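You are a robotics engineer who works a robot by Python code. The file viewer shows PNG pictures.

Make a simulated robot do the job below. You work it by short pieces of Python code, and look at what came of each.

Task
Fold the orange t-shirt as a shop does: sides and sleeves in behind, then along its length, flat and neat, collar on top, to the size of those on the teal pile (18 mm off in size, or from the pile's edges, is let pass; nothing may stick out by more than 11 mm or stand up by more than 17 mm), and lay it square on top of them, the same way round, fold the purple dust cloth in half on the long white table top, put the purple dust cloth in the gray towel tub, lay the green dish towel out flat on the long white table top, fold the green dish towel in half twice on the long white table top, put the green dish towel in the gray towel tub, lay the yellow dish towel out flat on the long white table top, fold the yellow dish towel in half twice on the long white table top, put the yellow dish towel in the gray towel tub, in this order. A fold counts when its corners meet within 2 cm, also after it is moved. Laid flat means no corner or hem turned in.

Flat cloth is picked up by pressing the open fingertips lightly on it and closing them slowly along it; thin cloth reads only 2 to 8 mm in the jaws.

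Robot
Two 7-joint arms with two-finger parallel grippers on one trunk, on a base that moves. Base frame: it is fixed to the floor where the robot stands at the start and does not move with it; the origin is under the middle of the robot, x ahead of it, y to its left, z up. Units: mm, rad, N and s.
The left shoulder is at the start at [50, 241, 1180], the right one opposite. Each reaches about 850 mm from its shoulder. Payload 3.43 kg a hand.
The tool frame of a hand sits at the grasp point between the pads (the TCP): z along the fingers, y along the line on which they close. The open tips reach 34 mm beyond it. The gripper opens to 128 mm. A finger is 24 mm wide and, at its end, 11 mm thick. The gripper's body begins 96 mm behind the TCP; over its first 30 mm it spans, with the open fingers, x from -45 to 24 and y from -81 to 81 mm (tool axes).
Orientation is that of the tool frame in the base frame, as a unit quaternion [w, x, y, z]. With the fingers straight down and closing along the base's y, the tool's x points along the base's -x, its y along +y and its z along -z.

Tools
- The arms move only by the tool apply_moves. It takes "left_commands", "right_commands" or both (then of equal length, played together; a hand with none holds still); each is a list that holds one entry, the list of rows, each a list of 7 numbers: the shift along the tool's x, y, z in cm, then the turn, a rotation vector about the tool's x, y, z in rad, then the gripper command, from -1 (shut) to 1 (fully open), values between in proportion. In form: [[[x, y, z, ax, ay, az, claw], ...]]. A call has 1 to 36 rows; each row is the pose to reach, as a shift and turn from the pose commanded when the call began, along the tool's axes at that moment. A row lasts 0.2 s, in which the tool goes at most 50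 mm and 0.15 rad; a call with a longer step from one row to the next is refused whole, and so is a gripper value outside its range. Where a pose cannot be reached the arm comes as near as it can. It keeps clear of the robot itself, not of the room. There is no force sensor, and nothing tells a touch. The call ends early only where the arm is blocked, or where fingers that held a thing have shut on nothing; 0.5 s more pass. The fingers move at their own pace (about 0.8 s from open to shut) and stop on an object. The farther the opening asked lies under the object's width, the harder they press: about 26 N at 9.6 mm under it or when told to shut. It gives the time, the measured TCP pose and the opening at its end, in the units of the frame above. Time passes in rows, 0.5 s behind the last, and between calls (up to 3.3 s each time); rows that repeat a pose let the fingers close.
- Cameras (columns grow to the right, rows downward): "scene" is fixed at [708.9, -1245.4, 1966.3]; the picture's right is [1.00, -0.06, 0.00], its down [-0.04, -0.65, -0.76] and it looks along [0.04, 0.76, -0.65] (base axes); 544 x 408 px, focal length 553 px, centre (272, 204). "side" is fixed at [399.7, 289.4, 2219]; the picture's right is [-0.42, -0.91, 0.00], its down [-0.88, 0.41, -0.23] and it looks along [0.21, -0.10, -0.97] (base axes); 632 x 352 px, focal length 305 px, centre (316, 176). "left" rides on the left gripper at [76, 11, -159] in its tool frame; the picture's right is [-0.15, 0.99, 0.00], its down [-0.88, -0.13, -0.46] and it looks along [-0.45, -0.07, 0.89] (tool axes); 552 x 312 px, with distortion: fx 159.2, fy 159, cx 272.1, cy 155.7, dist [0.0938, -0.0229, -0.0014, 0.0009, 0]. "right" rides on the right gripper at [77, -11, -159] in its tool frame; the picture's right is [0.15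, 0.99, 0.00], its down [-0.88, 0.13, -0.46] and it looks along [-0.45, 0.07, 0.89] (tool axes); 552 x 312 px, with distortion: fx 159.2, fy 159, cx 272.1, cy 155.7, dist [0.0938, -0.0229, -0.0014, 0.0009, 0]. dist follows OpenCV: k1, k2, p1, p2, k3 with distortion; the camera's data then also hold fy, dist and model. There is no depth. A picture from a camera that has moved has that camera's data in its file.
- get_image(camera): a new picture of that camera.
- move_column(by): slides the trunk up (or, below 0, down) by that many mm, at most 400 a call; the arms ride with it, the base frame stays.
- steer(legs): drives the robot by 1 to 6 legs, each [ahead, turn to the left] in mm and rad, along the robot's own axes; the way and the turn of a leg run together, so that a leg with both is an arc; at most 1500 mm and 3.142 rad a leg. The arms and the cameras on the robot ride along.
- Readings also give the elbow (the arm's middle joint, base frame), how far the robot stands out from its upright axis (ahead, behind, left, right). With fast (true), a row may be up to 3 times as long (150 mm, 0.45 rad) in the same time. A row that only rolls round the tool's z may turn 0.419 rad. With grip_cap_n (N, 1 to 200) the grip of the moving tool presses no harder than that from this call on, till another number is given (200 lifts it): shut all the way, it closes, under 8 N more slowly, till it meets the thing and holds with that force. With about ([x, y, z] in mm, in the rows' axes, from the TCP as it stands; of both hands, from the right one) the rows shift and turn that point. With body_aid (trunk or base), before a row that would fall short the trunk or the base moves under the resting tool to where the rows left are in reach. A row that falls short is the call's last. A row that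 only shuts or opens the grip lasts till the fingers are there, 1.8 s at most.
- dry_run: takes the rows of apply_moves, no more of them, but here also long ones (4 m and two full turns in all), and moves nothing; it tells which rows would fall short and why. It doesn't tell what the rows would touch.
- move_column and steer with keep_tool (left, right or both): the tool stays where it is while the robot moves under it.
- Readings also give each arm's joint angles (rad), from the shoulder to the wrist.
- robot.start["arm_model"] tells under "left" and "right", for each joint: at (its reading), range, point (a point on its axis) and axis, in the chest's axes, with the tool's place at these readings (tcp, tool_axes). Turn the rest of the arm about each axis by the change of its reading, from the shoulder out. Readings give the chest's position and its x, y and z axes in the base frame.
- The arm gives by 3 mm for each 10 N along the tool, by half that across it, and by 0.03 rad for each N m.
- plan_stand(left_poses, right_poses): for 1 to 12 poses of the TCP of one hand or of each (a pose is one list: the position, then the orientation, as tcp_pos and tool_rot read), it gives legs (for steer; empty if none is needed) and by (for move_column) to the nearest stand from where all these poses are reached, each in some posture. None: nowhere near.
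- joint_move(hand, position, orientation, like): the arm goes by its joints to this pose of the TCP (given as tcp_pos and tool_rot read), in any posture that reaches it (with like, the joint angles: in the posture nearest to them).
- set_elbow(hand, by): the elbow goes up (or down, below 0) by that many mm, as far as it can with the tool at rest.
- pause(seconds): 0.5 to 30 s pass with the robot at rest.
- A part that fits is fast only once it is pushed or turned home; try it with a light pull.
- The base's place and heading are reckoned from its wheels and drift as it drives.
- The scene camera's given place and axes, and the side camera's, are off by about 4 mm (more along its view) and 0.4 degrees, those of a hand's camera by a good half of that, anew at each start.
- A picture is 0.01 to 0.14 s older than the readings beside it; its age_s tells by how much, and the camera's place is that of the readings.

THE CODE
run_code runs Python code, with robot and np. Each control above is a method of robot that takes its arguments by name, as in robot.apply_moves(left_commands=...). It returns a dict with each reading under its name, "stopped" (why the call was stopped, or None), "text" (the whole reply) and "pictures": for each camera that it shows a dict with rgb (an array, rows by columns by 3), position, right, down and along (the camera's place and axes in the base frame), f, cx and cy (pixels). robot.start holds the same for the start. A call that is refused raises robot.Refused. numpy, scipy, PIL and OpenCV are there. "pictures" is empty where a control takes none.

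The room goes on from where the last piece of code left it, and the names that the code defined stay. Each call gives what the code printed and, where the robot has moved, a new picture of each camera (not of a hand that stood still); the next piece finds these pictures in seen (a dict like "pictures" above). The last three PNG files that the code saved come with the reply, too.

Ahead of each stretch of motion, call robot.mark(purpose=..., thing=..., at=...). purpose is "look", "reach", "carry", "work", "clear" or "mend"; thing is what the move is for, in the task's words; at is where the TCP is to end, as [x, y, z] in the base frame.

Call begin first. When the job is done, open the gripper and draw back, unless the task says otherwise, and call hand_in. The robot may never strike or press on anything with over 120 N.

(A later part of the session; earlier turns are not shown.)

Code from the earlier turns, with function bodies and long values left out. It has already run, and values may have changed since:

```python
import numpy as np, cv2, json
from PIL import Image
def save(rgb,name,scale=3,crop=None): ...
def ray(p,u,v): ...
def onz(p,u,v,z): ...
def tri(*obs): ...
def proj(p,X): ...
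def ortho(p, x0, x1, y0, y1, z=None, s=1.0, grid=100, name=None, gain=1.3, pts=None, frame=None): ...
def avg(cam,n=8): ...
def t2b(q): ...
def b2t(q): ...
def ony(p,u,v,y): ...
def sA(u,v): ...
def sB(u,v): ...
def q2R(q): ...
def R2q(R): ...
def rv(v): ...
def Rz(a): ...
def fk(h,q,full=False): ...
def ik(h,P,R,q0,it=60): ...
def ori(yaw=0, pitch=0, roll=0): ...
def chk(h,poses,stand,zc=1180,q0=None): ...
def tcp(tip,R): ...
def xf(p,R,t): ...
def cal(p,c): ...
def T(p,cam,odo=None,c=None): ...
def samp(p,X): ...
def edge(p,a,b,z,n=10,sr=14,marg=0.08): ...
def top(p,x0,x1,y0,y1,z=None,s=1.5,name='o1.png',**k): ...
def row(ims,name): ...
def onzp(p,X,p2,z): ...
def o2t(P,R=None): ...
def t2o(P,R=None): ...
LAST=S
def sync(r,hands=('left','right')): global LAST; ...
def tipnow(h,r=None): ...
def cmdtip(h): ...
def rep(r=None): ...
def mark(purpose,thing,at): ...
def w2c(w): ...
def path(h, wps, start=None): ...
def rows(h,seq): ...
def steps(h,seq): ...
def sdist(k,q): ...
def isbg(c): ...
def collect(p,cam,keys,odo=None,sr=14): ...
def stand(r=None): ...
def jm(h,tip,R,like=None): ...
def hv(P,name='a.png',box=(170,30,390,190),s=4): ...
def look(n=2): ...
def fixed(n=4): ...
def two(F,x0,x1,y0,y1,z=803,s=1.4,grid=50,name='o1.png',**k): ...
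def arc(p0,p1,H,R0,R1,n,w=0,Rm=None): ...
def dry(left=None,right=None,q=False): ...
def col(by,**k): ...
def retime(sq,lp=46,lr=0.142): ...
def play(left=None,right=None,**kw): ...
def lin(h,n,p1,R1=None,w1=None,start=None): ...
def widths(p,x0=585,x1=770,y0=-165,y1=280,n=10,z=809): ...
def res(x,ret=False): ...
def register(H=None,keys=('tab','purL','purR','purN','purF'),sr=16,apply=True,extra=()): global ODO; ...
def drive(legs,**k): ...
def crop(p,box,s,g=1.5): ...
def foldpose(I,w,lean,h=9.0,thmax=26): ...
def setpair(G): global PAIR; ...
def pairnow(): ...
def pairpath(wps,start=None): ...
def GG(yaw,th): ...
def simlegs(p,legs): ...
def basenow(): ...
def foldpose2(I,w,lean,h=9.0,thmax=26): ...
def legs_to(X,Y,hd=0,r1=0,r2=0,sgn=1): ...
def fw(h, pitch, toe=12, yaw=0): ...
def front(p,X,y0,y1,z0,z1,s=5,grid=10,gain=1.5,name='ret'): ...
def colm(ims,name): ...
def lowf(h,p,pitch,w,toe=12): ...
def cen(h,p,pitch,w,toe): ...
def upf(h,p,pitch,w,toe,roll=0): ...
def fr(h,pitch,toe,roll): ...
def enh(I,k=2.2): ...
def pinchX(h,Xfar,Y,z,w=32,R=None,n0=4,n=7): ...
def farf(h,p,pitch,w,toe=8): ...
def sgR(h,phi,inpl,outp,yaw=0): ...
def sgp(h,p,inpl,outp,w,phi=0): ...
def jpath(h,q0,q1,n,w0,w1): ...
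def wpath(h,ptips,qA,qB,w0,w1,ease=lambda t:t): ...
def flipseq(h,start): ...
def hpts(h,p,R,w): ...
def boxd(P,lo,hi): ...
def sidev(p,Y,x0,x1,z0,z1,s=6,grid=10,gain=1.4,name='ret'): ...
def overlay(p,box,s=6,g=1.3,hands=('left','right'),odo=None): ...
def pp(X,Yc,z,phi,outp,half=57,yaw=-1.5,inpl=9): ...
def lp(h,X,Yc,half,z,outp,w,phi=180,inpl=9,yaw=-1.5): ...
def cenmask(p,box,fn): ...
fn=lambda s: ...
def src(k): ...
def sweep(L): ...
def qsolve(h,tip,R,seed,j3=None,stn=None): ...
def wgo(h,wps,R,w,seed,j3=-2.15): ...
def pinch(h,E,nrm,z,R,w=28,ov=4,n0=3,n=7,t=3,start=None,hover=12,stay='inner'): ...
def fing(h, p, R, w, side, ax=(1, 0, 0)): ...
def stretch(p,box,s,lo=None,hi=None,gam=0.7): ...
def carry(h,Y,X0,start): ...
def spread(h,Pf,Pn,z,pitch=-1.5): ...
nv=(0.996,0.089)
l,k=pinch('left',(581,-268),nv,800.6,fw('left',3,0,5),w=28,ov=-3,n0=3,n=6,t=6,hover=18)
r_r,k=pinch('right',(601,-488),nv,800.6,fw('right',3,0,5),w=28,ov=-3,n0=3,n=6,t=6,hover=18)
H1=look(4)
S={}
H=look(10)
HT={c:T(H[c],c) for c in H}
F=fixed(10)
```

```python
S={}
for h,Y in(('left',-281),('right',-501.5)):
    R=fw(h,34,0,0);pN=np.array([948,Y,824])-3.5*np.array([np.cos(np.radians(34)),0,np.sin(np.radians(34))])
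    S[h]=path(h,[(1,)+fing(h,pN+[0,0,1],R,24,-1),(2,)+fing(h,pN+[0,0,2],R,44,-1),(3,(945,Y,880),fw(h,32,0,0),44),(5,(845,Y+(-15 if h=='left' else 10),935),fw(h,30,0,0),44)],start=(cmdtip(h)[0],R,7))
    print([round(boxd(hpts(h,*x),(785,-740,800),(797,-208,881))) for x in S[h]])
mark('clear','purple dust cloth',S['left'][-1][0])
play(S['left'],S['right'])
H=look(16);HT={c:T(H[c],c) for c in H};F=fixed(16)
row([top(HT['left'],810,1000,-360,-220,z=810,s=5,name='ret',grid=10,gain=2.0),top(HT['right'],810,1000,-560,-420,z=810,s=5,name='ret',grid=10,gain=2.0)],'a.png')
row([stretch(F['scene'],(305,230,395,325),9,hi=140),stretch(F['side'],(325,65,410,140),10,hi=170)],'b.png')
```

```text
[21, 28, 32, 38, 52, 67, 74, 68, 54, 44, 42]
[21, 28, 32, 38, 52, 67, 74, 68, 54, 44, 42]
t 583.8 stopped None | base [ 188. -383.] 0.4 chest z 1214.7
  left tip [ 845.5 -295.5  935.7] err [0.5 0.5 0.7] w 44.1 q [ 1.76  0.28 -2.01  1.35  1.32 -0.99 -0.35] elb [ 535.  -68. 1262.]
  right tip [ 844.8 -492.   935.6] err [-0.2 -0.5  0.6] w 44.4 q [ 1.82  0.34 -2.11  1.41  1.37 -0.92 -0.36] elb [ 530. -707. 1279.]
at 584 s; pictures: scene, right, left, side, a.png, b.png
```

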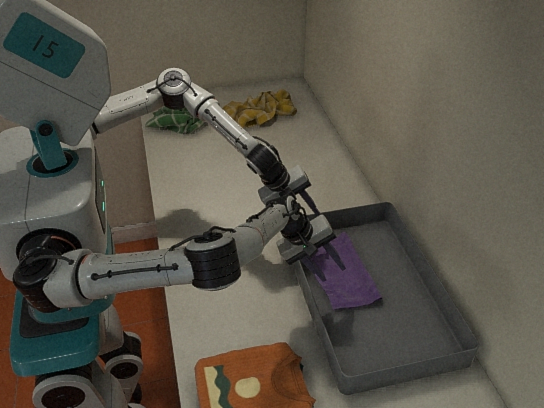

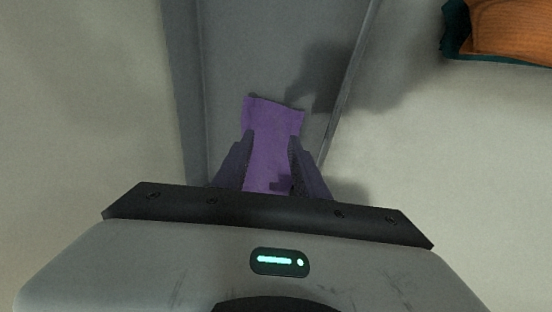

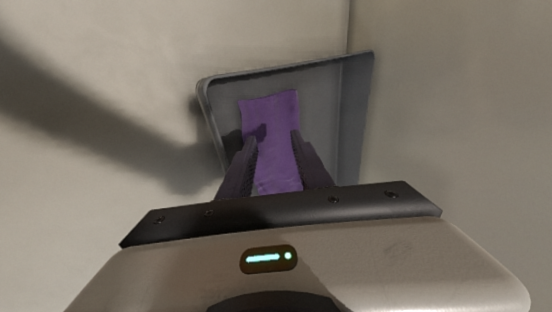

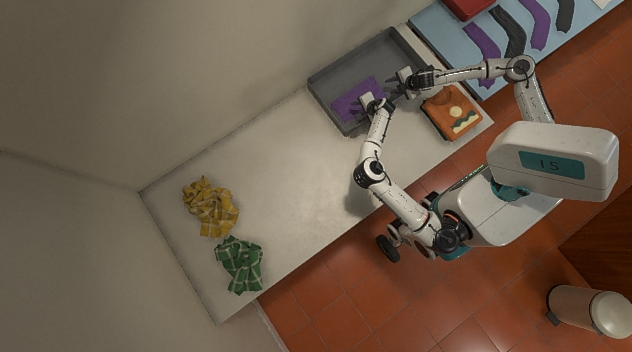

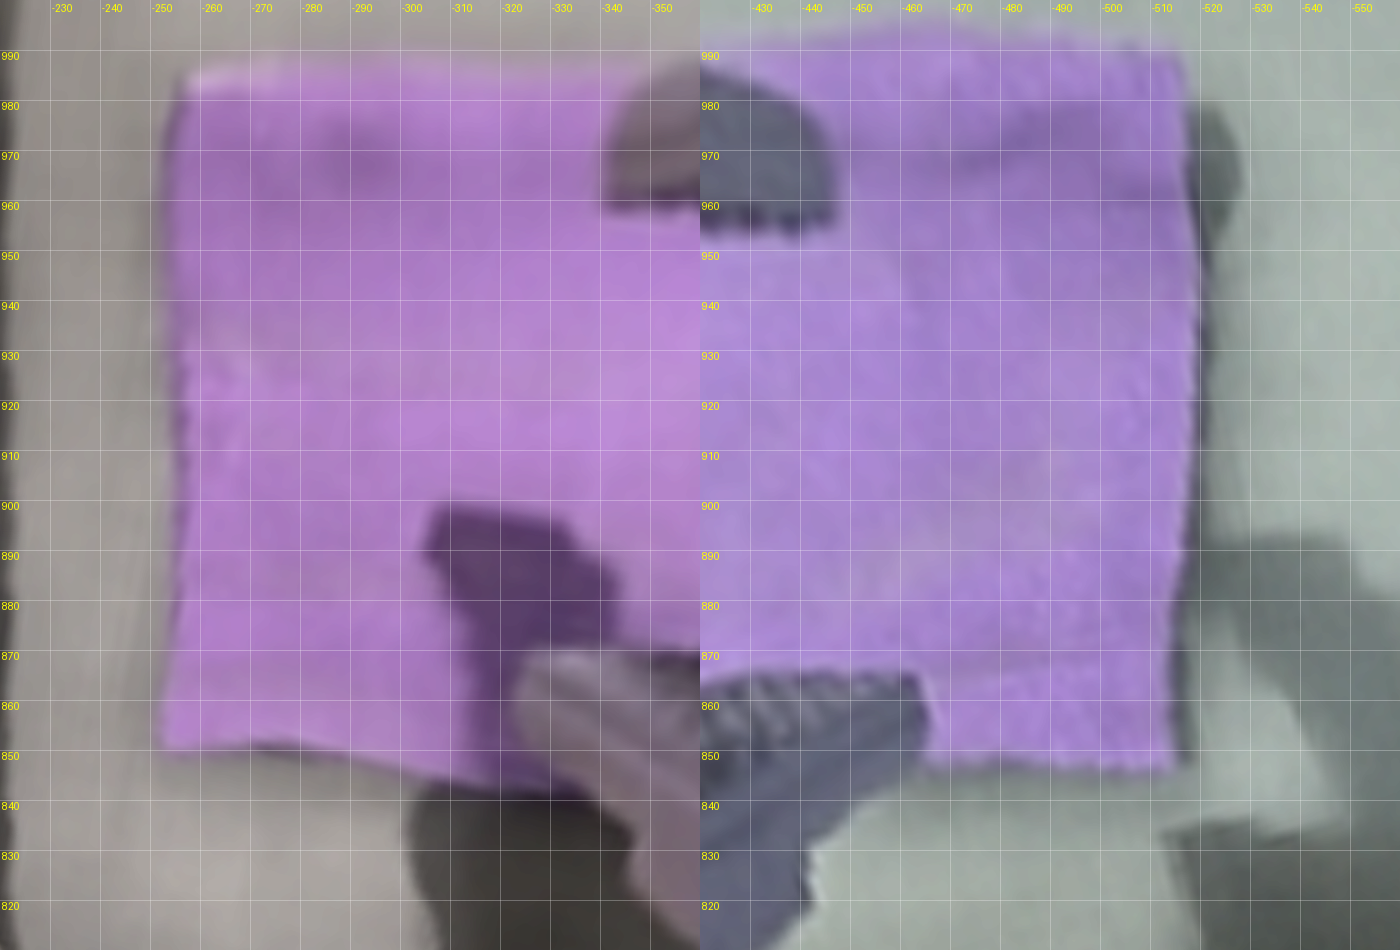

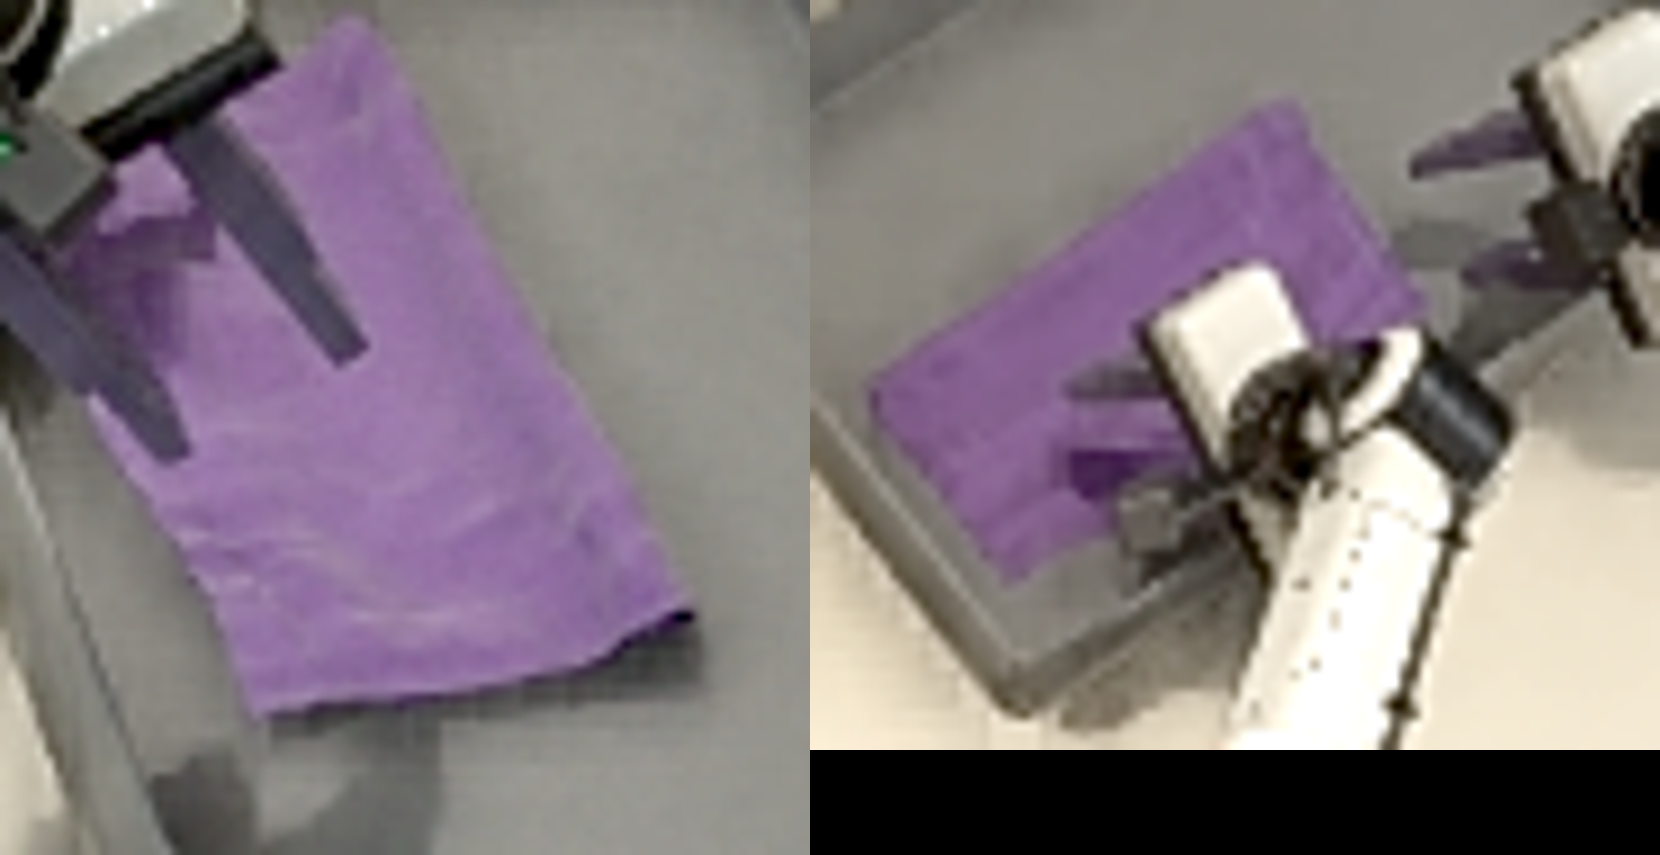

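```python
sc=T(avg('scene',60),'scene');H=look(40);HT={c:T(H[c],c) for c in H}
def chroma(p,box,s):
    a=p['rgb'][box[1]:box[3],box[0]:box[2]].astype(float);c=((a[...,0]+a[...,2])/2-a[...,1])/(a.mean(-1)+8)
    c=np.clip((c-np.percentile(c,10))/(np.percentile(c,99.5)-np.percentile(c,10)),0,1)
    return Image.fromarray((255*c).astype(np.uint8)).resize((a.shape[1]*s,a.shape[0]*s),Image.BICUBIC).convert('RGB')
b=(325,290,390,320)
colm([stretch(sc,b,20,lo=20,hi=110),chroma(sc,b,20)],'a.png')
row([stretch(H['right'],(270,95,315,125),18,lo=20,hi=110),stretch(H['left'],(232,88,277,118),18,lo=20,hi=120)],'b.png')
```

```text
at 584 s; pictures: a.png, b.png
```

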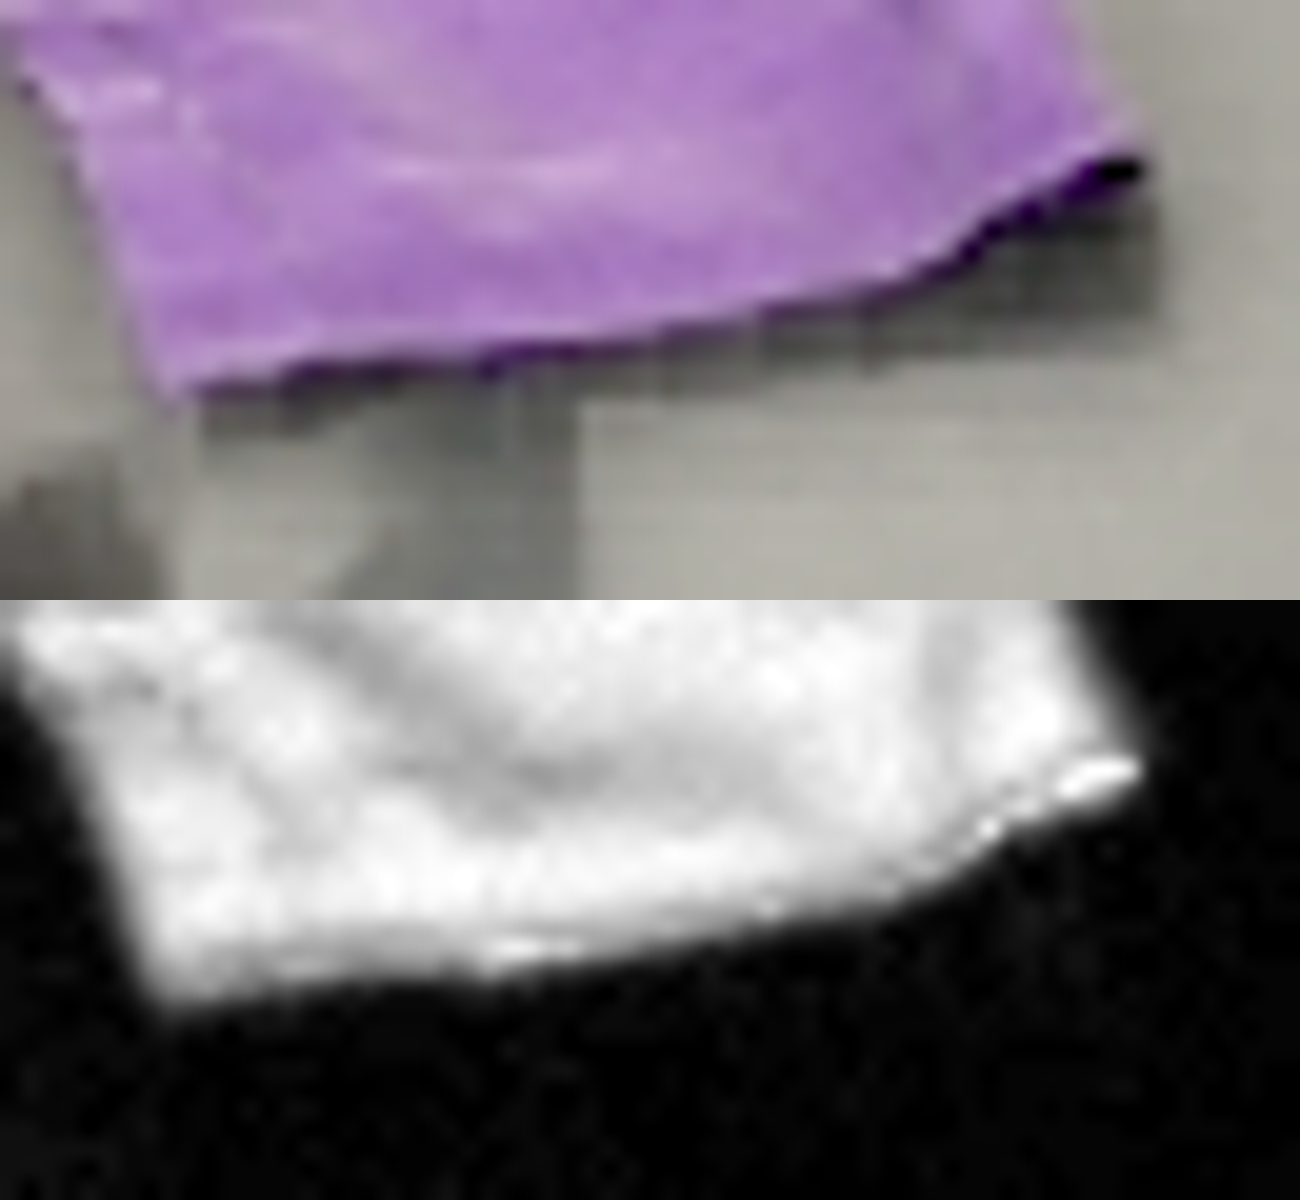

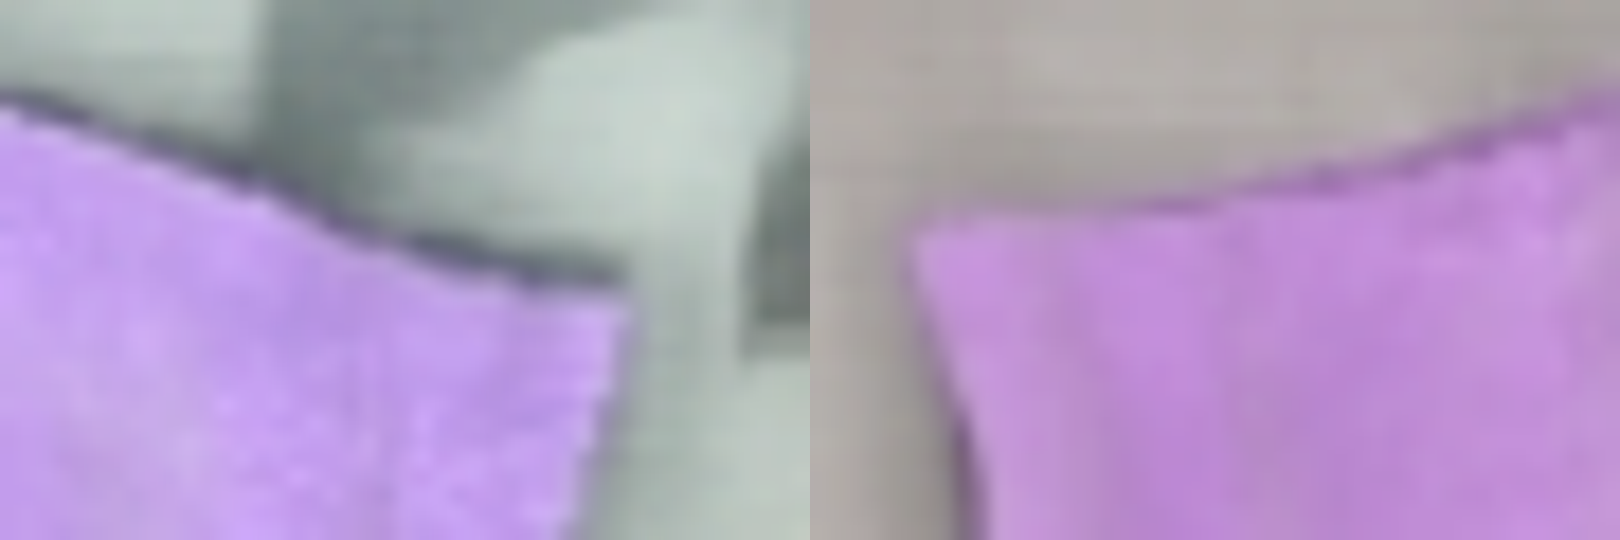

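```python
TUBW=[((785,-742,800),(797,-208,881)),((785,-742,800),(1118,-730,881)),((785,-220,800),(1118,-208,881)),((1106,-742,800),(1118,-208,881))]
def tubd(h,seq): return [round(min(boxd(hpts(h,*x),*b) for b in TUBW)) for x in seq]
r_r=path('right',[(7,(890,-505,848),fr('right',24,46,0),90)])
print(tubd('right',r_r));p,R,w=r_r[-1];print(tcp(p,R)+R@np.array([77,-11,-159]))
if dry(None,r_r):
    mark('look','purple dust cloth',r_r[-1][0]);play(None,r_r)
    P=avg('right',30);PR=T(P,'right')
    stretch(P,(200,70,380,190),8,lo=10,hi=130).save('a.png')
    sidev(PR,-515,820,1000,795,845,s=8,gain=2.2).save('b.png')
```

```text
[36, 28, 20, 18, 6, 4, 1]
[ 868.047 -697.321  924.352]
right steps (np.float64(24.5), 0.172) every row is in reach
t 585.9 stopped None | base [ 188. -383.] 0.4 chest z 1214.7
  left tip [ 845.5 -295.8  935.3] err [0.5 0.2 0.3] w 44.1 q [ 1.76  0.28 -2.01  1.35  1.32 -0.99 -0.35] elb [ 536.  -69. 1262.]
  right tip [ 888.3 -504.1  848.1] err [-1.7  0.9  0.1] w 90.3 q [ 1.22  0.25 -1.35  0.24  2.31 -1.1  -2.14] elb [ 526. -676. 1113.]
at 586 s; pictures: scene, right, side, a.png, b.png
```

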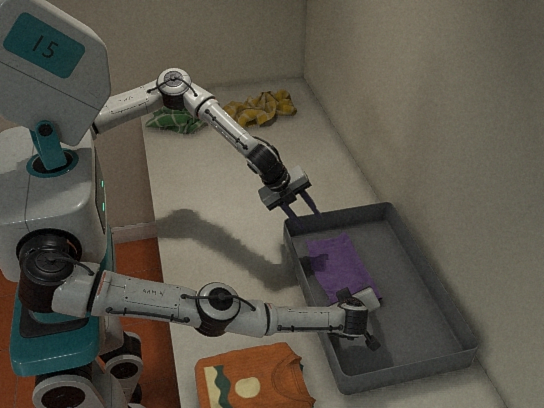

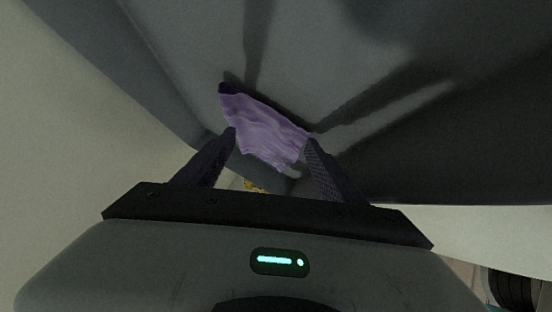

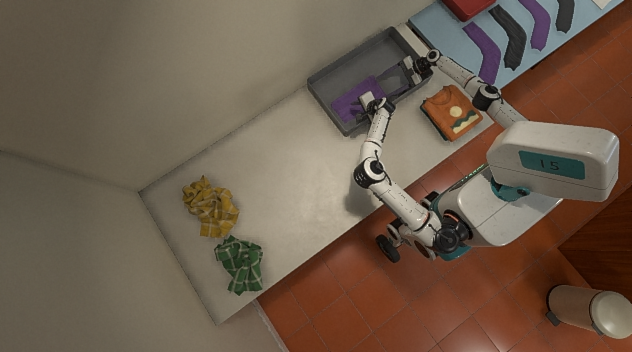

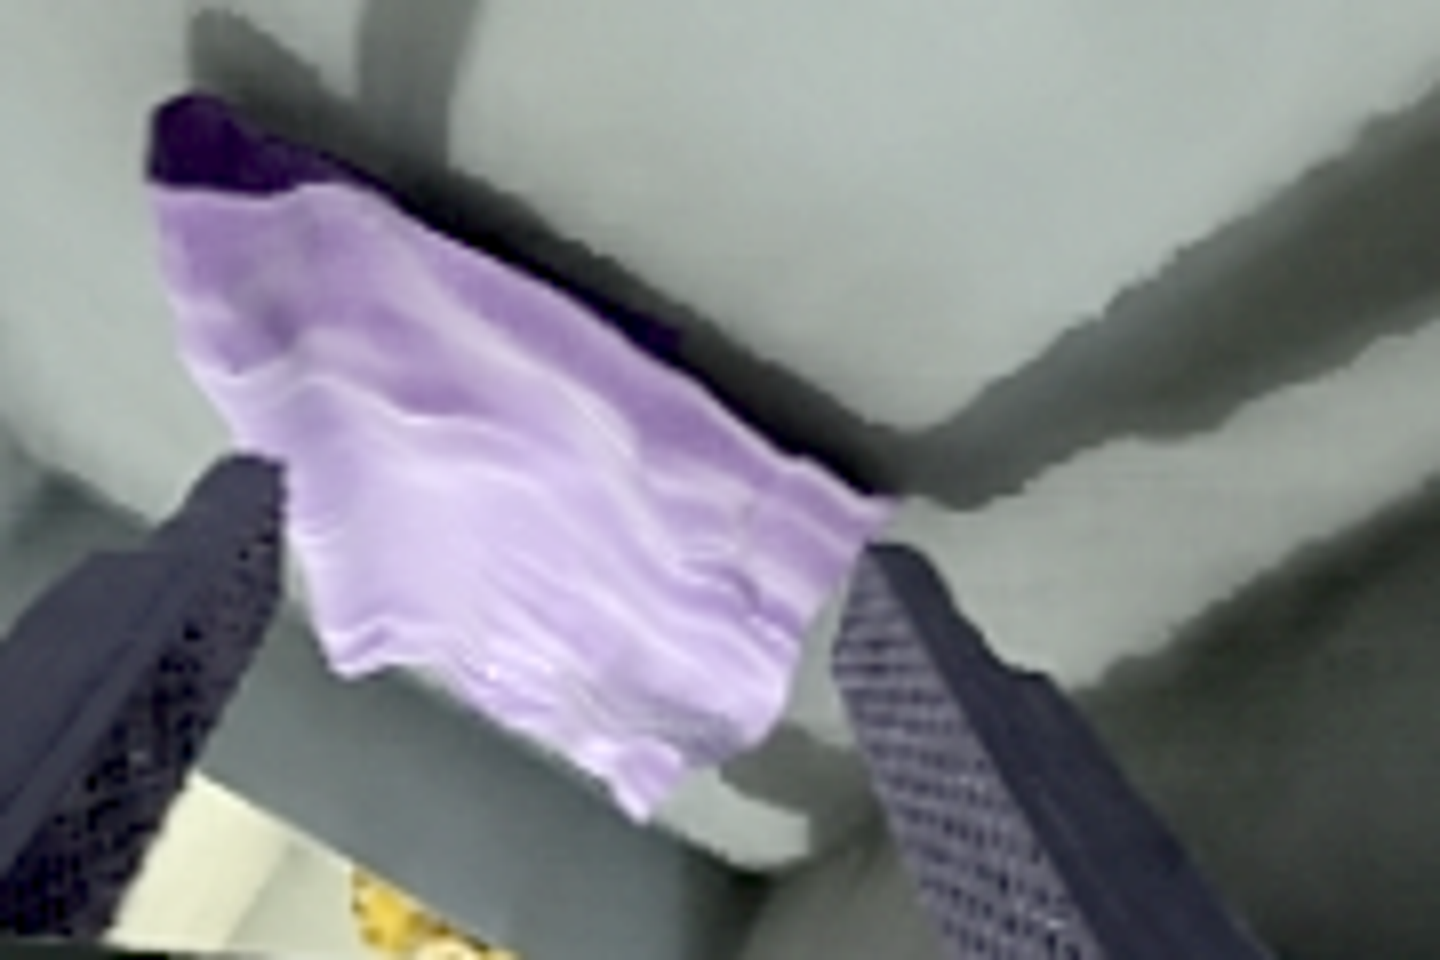

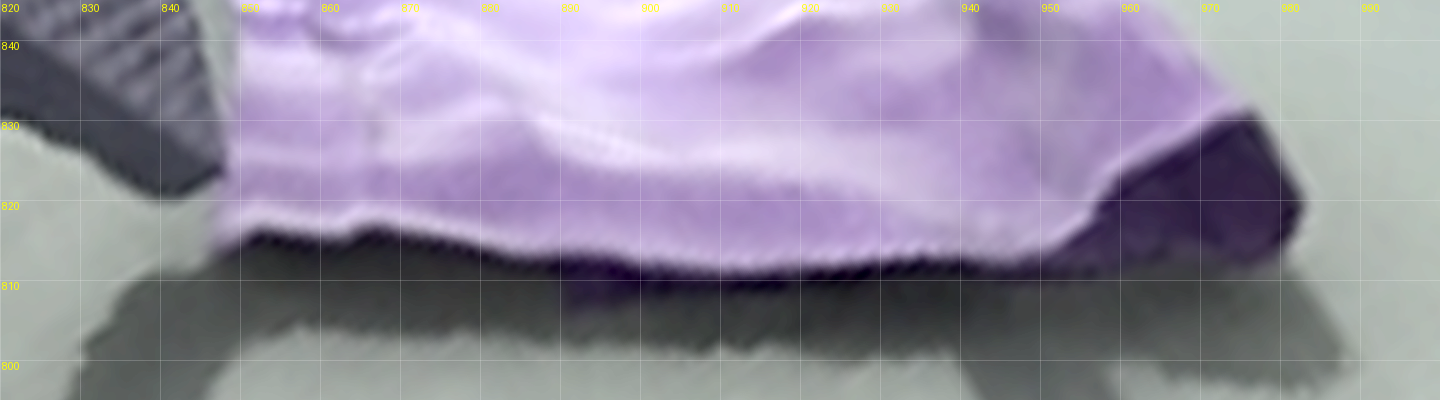

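```python
r_r=path('right',[(7,(848,-495,925),fr('right',28,0,0),20)]);print(tubd('right',r_r))
mark('mend','purple dust cloth',(862,-498,806))
play(None,r_r)
drive([[55,0]],keep_tool='both')
H=look(12);HT={c:T(H[c],c) for c in H};F=fixed(8)
row([top(HT['left'],780,1000,-360,-200,z=810,s=4,name='ret',grid=10,gain=2.0),top(HT['right'],780,1000,-570,-410,z=810,s=4,name='ret',grid=10,gain=2.0)],'a.png')
two(F,760,1140,-770,-180,z=880,s=1.4,grid=20,name='b.png')
```

```text
[6, 9, 23, 25, 35, 41, 47]
t 588.1 stopped None | base [ 188. -383.] 0.4 chest z 1214.4
  left tip [ 845.4 -295.8  935.4] err [0.4 0.2 0.4] w 44.1 q [ 1.77  0.27 -2.04  1.35  1.34 -0.97 -0.35] elb [ 536.  -71. 1267.]
  right tip [ 848.4 -496.1  925.9] err [ 0.4 -1.1  0.9] w 20.4 q [ 1.82  0.32 -2.14  1.35  1.45 -0.9  -0.42] elb [ 532. -700. 1277.]
t 590.0 stopped None | base [ 244. -379.] 0.1 chest z 1214.6
  left tip [ 843.8 -297.4  935.5] err [0. 0. 0.] w 44.1 q [ 1.82  0.35 -2.05  1.62  1.24 -1.03 -0.14] elb [ 581.  -49. 1280.]
  right tip [ 846.5 -497.2  924.7] err [0. 0. 0.] w 20.4 q [ 1.9   0.39 -2.19  1.63  1.33 -0.91 -0.2 ] elb [ 573. -724. 1297.]
at 590 s; pictures: scene, right, side, a.png, b.png
```

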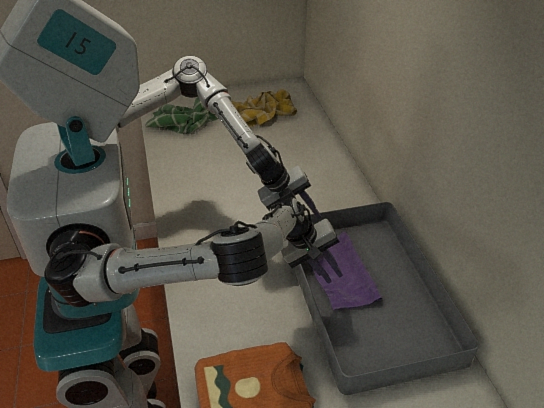

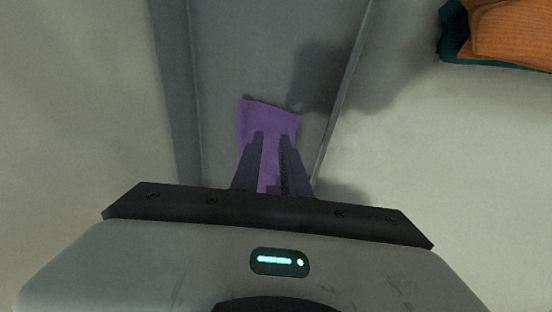

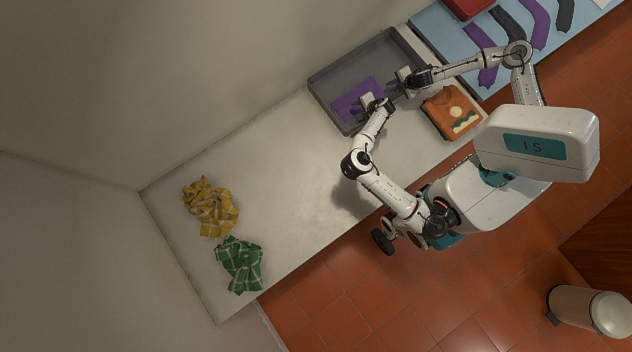

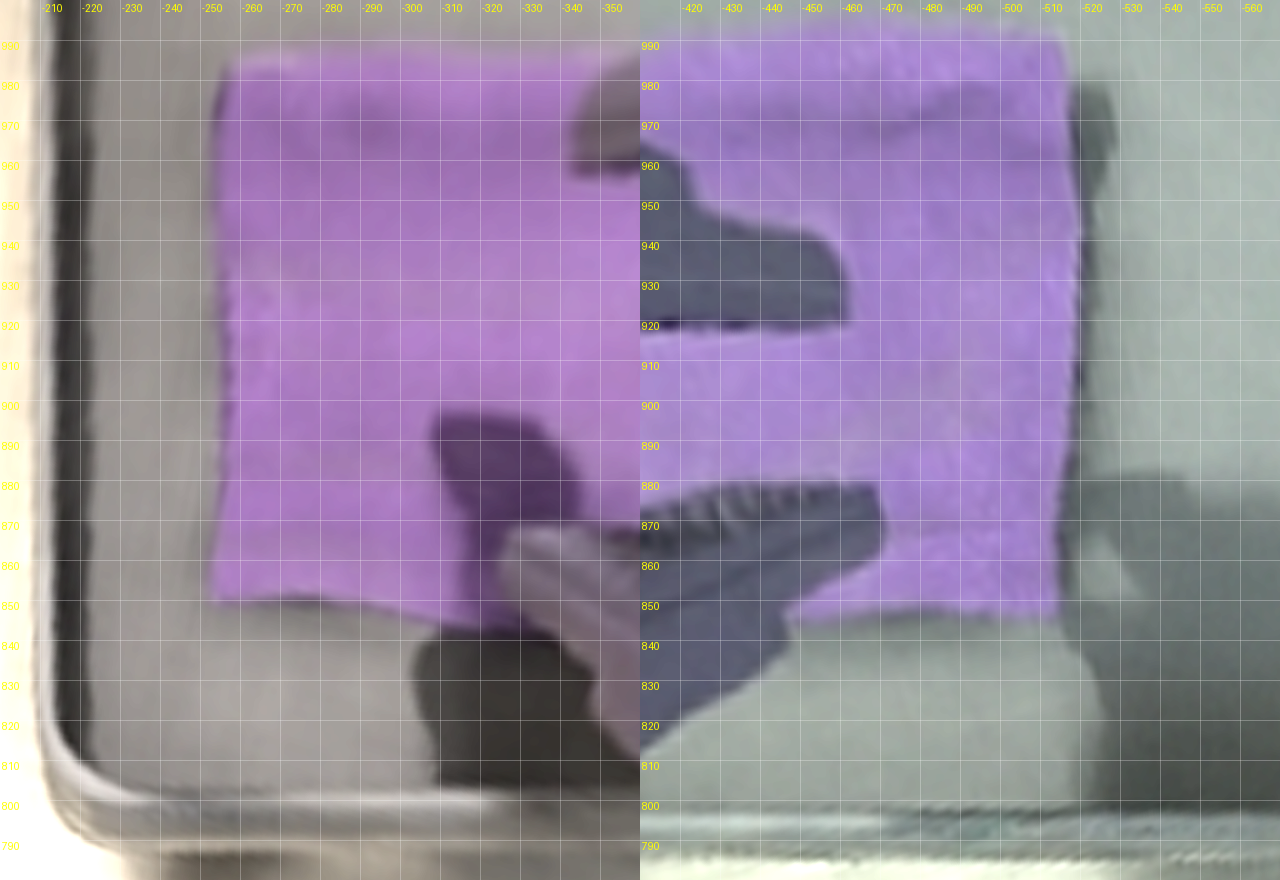

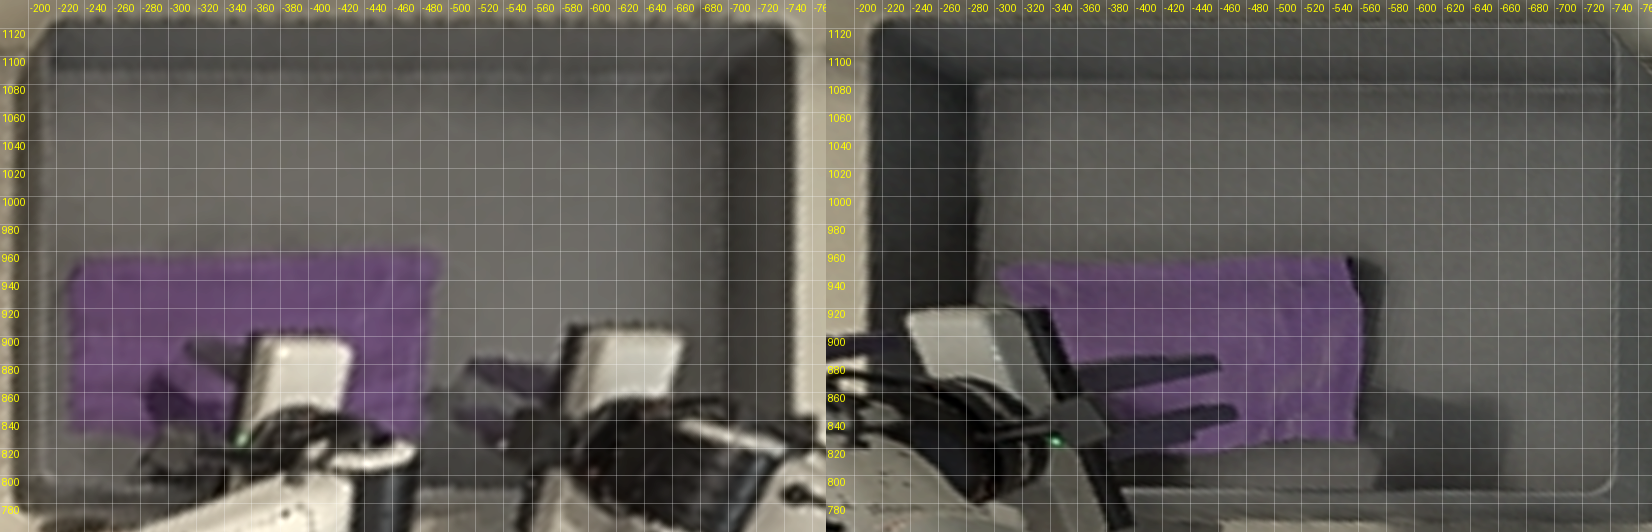

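```python
S={}
for h,X0,Y,d in(('left',867,-270,22),('right',864,-498,40)):
    R=fr(h,15,0,0)
    S[h]=path(h,[(5,(X0,Y,828),R,0),(3,(X0,Y,805.6),R,0),(8,(X0+d,Y,806.2),R,0)])
    print(tubd(h,S[h]))
assert dry(S['left'],S['right'])
play(S['left'][:8],S['right'][:8])
```

```text
[40, 35, 31, 33, 29, 27, 27, 27, 28, 30, 34, 35, 33, 32, 31, 31]
[43, 38, 34, 33, 27, 24, 24, 24, 25, 30, 36, 32, 30, 30, 30, 30]
left steps (np.float64(30.8), 0.078) right steps (np.float64(26.3), 0.068) every row is in reach
t 591.8 stopped None | base [ 244. -379.] 0.1 chest z 1215.3
  left tip [ 867.9 -270.   809.6] err [ 0.9 -0.   4. ] w 0.0 q [ 1.52  0.23 -2.03  1.08  1.53 -0.96 -0.64] elb [ 596.  -85. 1192.]
  right tip [ 864.4 -497.9  809.3] err [0.4 0.1 3.7] w 0.0 q [ 1.58  0.24 -2.14  1.13  1.6  -0.89 -0.61] elb [ 598. -678. 1208.]
at 592 s; pictures: scene, right, left, side
```

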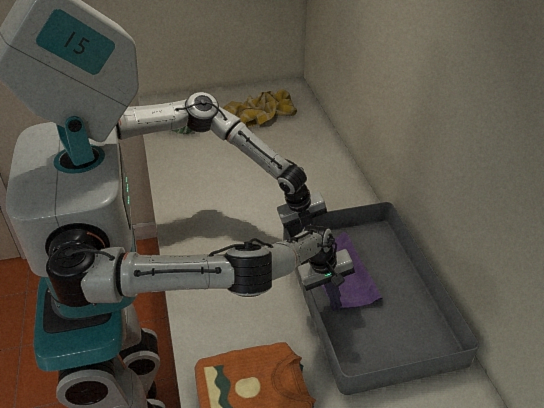

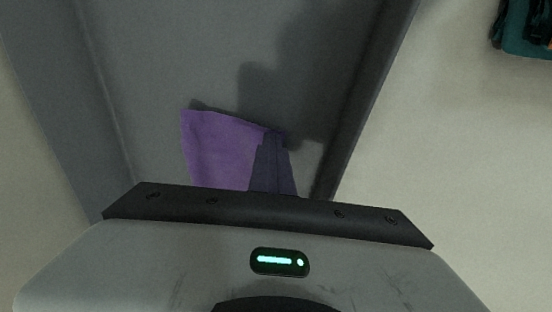

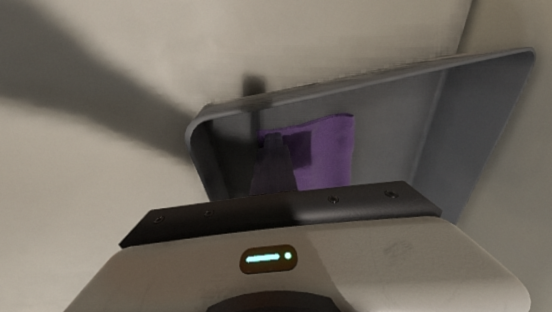

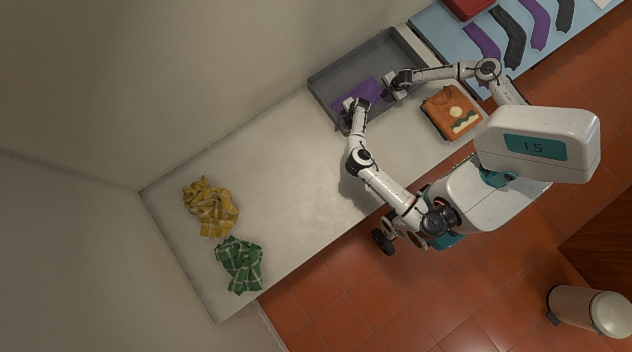

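```python
S={}
for h,X0,Y,d in(('left',867,-270,22),('right',864,-498,40)):
    R=fr(h,15,0,0)
    S[h]=path(h,[(1,(X0,Y,808.6),R,0),(8,(X0+d,Y,808.8),R,0)])
play(S['left'],S['right'])
H=look(16);HT={c:T(H[c],c) for c in H};F=fixed(12)
row([top(HT['left'],830,1040,-360,-220,z=810,s=4.5,name='ret',grid=10,gain=2.4),top(HT['right'],830,1040,-560,-420,z=810,s=4.5,name='ret',grid=10,gain=2.4)],'a.png')
stretch(F['scene'],(320,255,410,325),12,lo=15,hi=120).save('b.png')
```

```text
t 593.9 stopped None | base [ 244. -379.] 0.1 chest z 1214.9
  left tip [ 889.2 -269.7  809.8] err [0.2 0.3 1. ] w 0.0 q [ 1.49  0.18 -1.99  0.93  1.57 -0.99 -0.75] elb [ 598. -100. 1182.]
  right tip [ 903.8 -498.2  809.4] err [-0.2 -0.2  0.6] w 0.0 q [ 1.5   0.15 -2.06  0.84  1.68 -0.95 -0.83] elb [ 600. -649. 1185.]
at 594 s; pictures: scene, right, left, side, a.png, b.png
```

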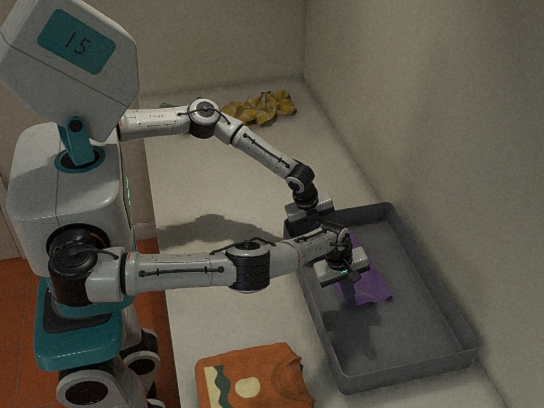

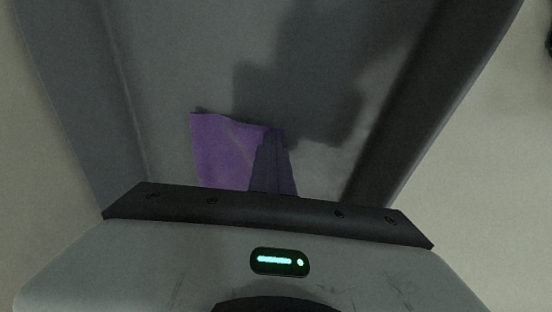

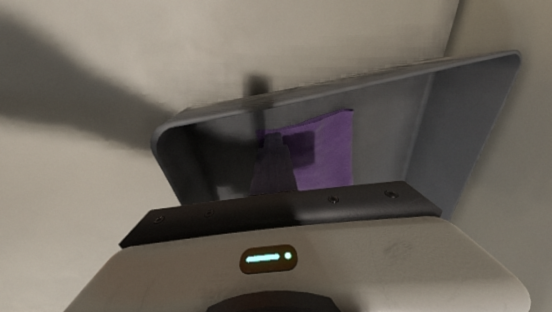

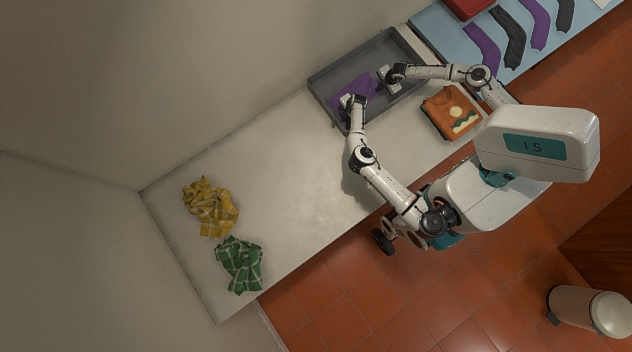

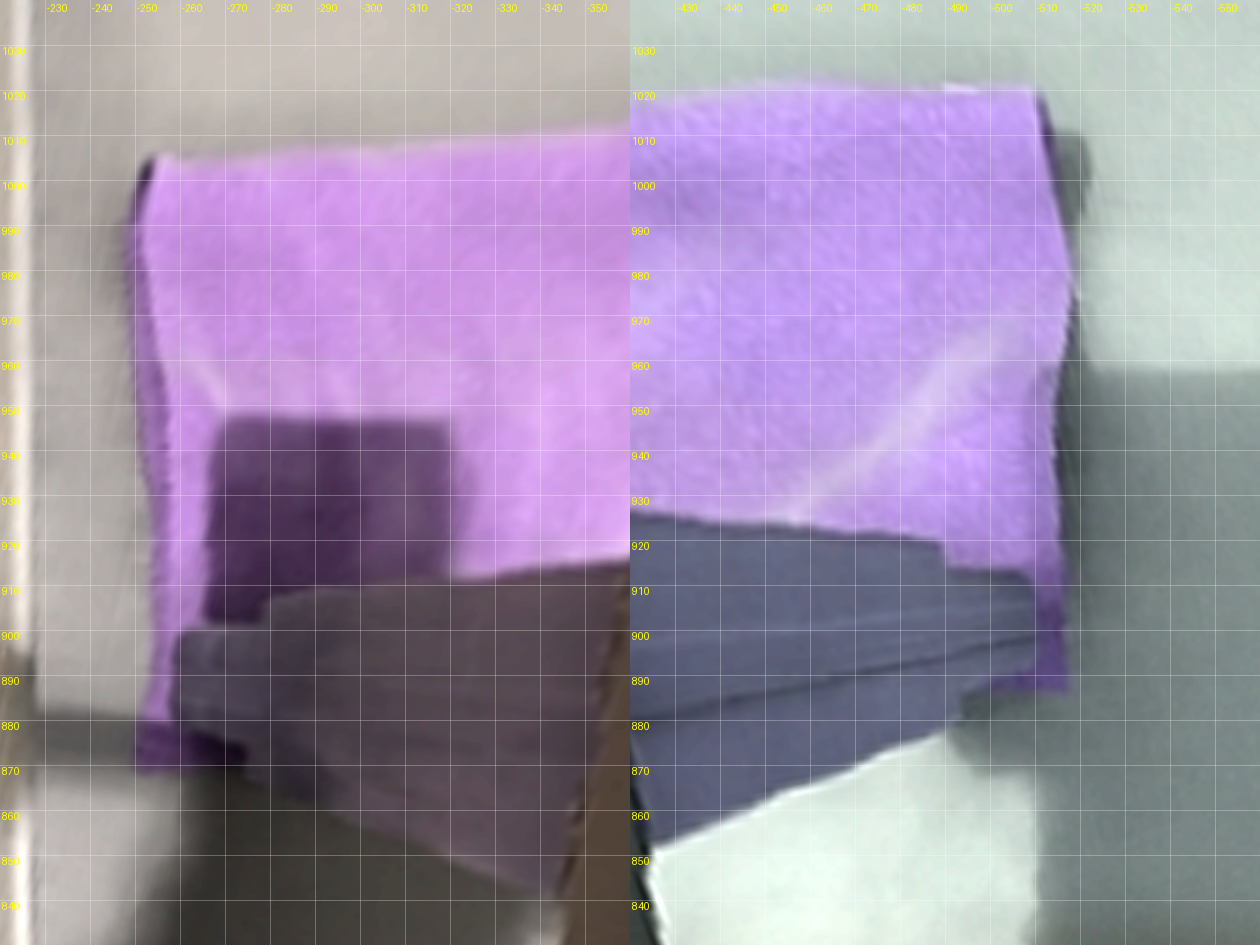

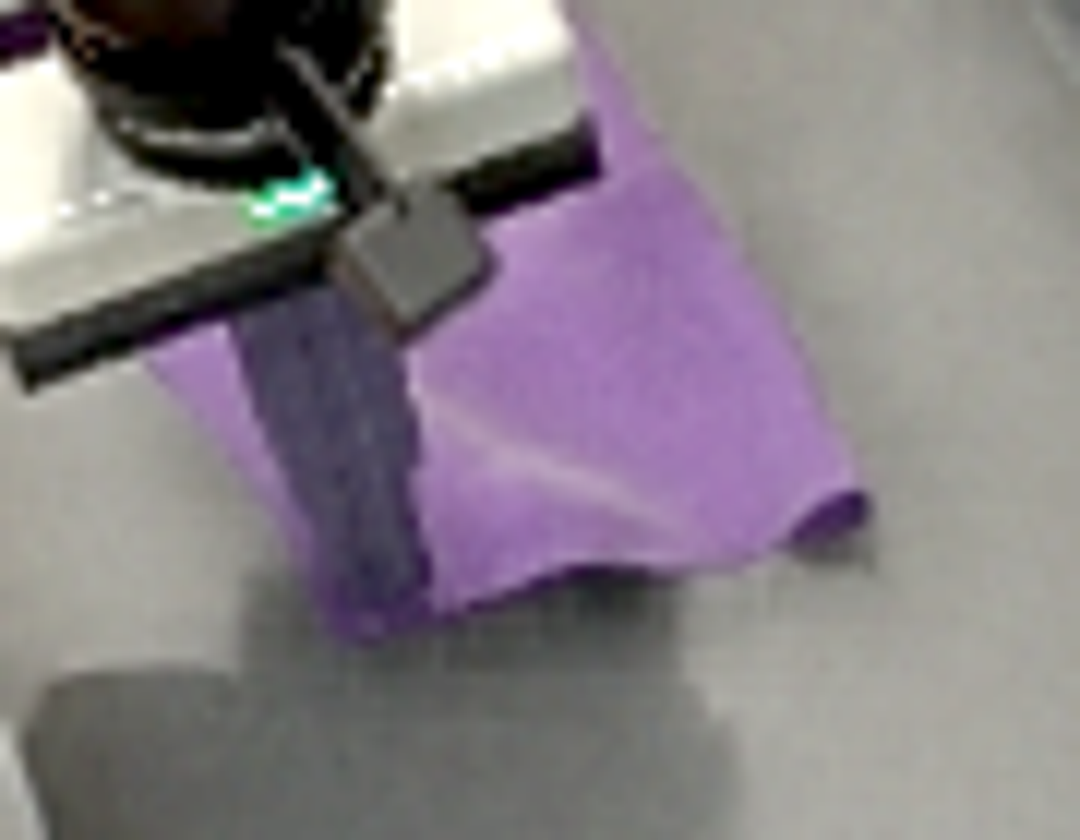

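```python
S={};S2={}
for h,X0,Y in(('left',867,-270),('right',864,-498)):
    R=fr(h,15,0,0)
    S[h]=path(h,[(7,(X0-2,Y,808.8),fr(h,12,0,0),0),(3,(X0,Y,830),fr(h,6,0,0),30)])
    s_,k=pinch(h,(X0-19,Y),(1,0),805.2,fr(h,0.5,0,0),w=38,ov=4,n0=3,n=9,start=S[h][-1])
    S2[h]=S[h]+s_+path(h,[(4,(940,Y,880),fr(h,22,0,0),0),(3,(995,Y,905),fr(h,36,0,0),0),(5,(930,Y,835),fr(h,18,0,0),0)],start=s_[-1])
    print(min(tubd(h,S2[h])))
    st,zc=stand()
    for dz in(0,-80,-140): chk(h,[(tcp(*s_[-1][:2]),s_[-1][1])],st,zc+dz,LAST[h+'_joint angles'])
dry(S2['left'],S2['right'])
```

```text
26
left [ 888. -270.  840.] err 15.5 0.02 q [ 1.4  -0.05 -1.93  0.35  1.84 -1.27 -1.18] elb [ 594. -172. 1155.]
left [ 888. -270.  840.] err 1.1 0.0 q [ 1.5  -0.12 -1.82  0.2   1.79 -1.44 -1.25] elb [ 595. -195. 1107.]
left [ 888. -270.  840.] err 0.3 0.0 q [ 1.61 -0.08 -1.82  0.29  1.82 -1.53 -1.21] elb [ 598. -183. 1081.]
23
right [ 885. -498.  840.] err 8.5 0.01 q [ 1.39 -0.06 -1.94  0.29  1.86 -1.28 -1.22] elb [ 594. -582. 1152.]
right [ 885. -498.  840.] err 0.2 0.0 q [ 1.54 -0.03 -1.95  0.38  1.91 -1.4  -1.18] elb [ 601. -593. 1118.]
right [ 885. -498.  840.] err 0.2 0.0 q [ 1.65  0.01 -1.93  0.45  1.93 -1.48 -1.15] elb [ 601. -603. 1093.]
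left steps (np.float64(27.1), 0.124) right steps (np.float64(27.6), 0.124) left hand would fall short: row 9, 10, 11, 12, 13 (row 9: the arm is stretched; short by 3.0 mm and 0.0 rad; another posture of the arm reaches the last pose; with body_aid the robot looks for a place from which the rows are in reach)
right hand would fall short: row 11, 12, 13 (row 11: the arm is stretched; short by 5.0 mm and 0.0 rad; another posture of the arm reaches the last pose; with body_aid the robot looks for a place from which the rows are in reach)
at 594 s; pictures: scene, side
```

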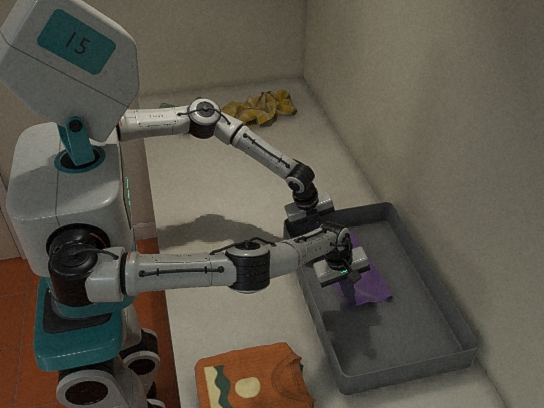

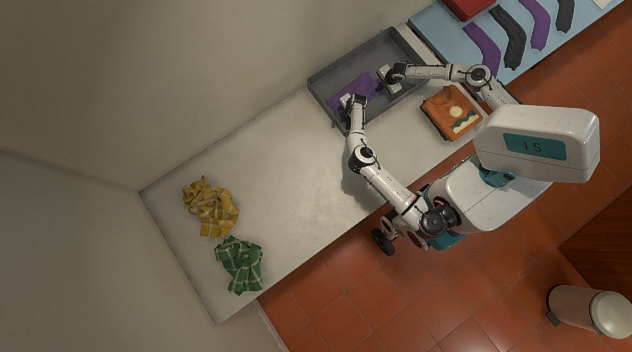

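```python
S={}
for h,Y in(('left',-270),('right',-498)):
    S[h]=path(h,[(7,(846,Y,808.0),fr(h,10,0,0),0),(3,(848,Y,832),fr(h,6,0,0),36)])
    print(tubd(h,S[h]))
mark('mend','purple dust cloth',(850,-270,806))
play(S['left'],S['right'])
col(-80,keep_tool='both')
H=look(12);HT={c:T(H[c],c) for c in H}
row([top(HT['left'],790,1000,-360,-220,z=810,s=4.5,name='ret',grid=10,gain=2.4),top(HT['right'],790,1000,-560,-420,z=810,s=4.5,name='ret',grid=10,gain=2.4)],'a.png')
```

```text
[34, 37, 33, 25, 18, 13, 12, 8, 15, 15]
[33, 34, 37, 31, 21, 14, 12, 8, 15, 15]
t 596.4 stopped None | base [ 244. -379.] 0.1 chest z 1217.7
  left tip [ 848.4 -270.3  831.3] err [ 0.4 -0.3 -0.7] w 36.0 q [ 1.53  0.2  -1.96  0.98  1.69 -1.14 -0.8 ] elb [ 598.  -93. 1198.]
  right tip [ 848.5 -497.7  831.5] err [ 0.5  0.3 -0.5] w 35.5 q [ 1.57  0.22 -2.05  1.    1.78 -1.1  -0.82] elb [ 599. -669. 1210.]
t 598.3 stopped None | base [ 244. -379.] 0.1 chest z 1132.1
  left tip [ 848.6 -269.8  833.1] err [0. 0. 0.] w 36.0 q [ 1.7   0.25 -1.93  1.07  1.76 -1.27 -0.78] elb [ 595.  -80. 1163.]
  right tip [ 848.3 -498.1  832.9] err [0. 0. 0.] w 35.5 q [ 1.75  0.26 -2.03  1.09  1.85 -1.22 -0.81] elb [ 593. -681. 1177.]
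at 598 s; pictures: scene, right, left, side, a.png
```

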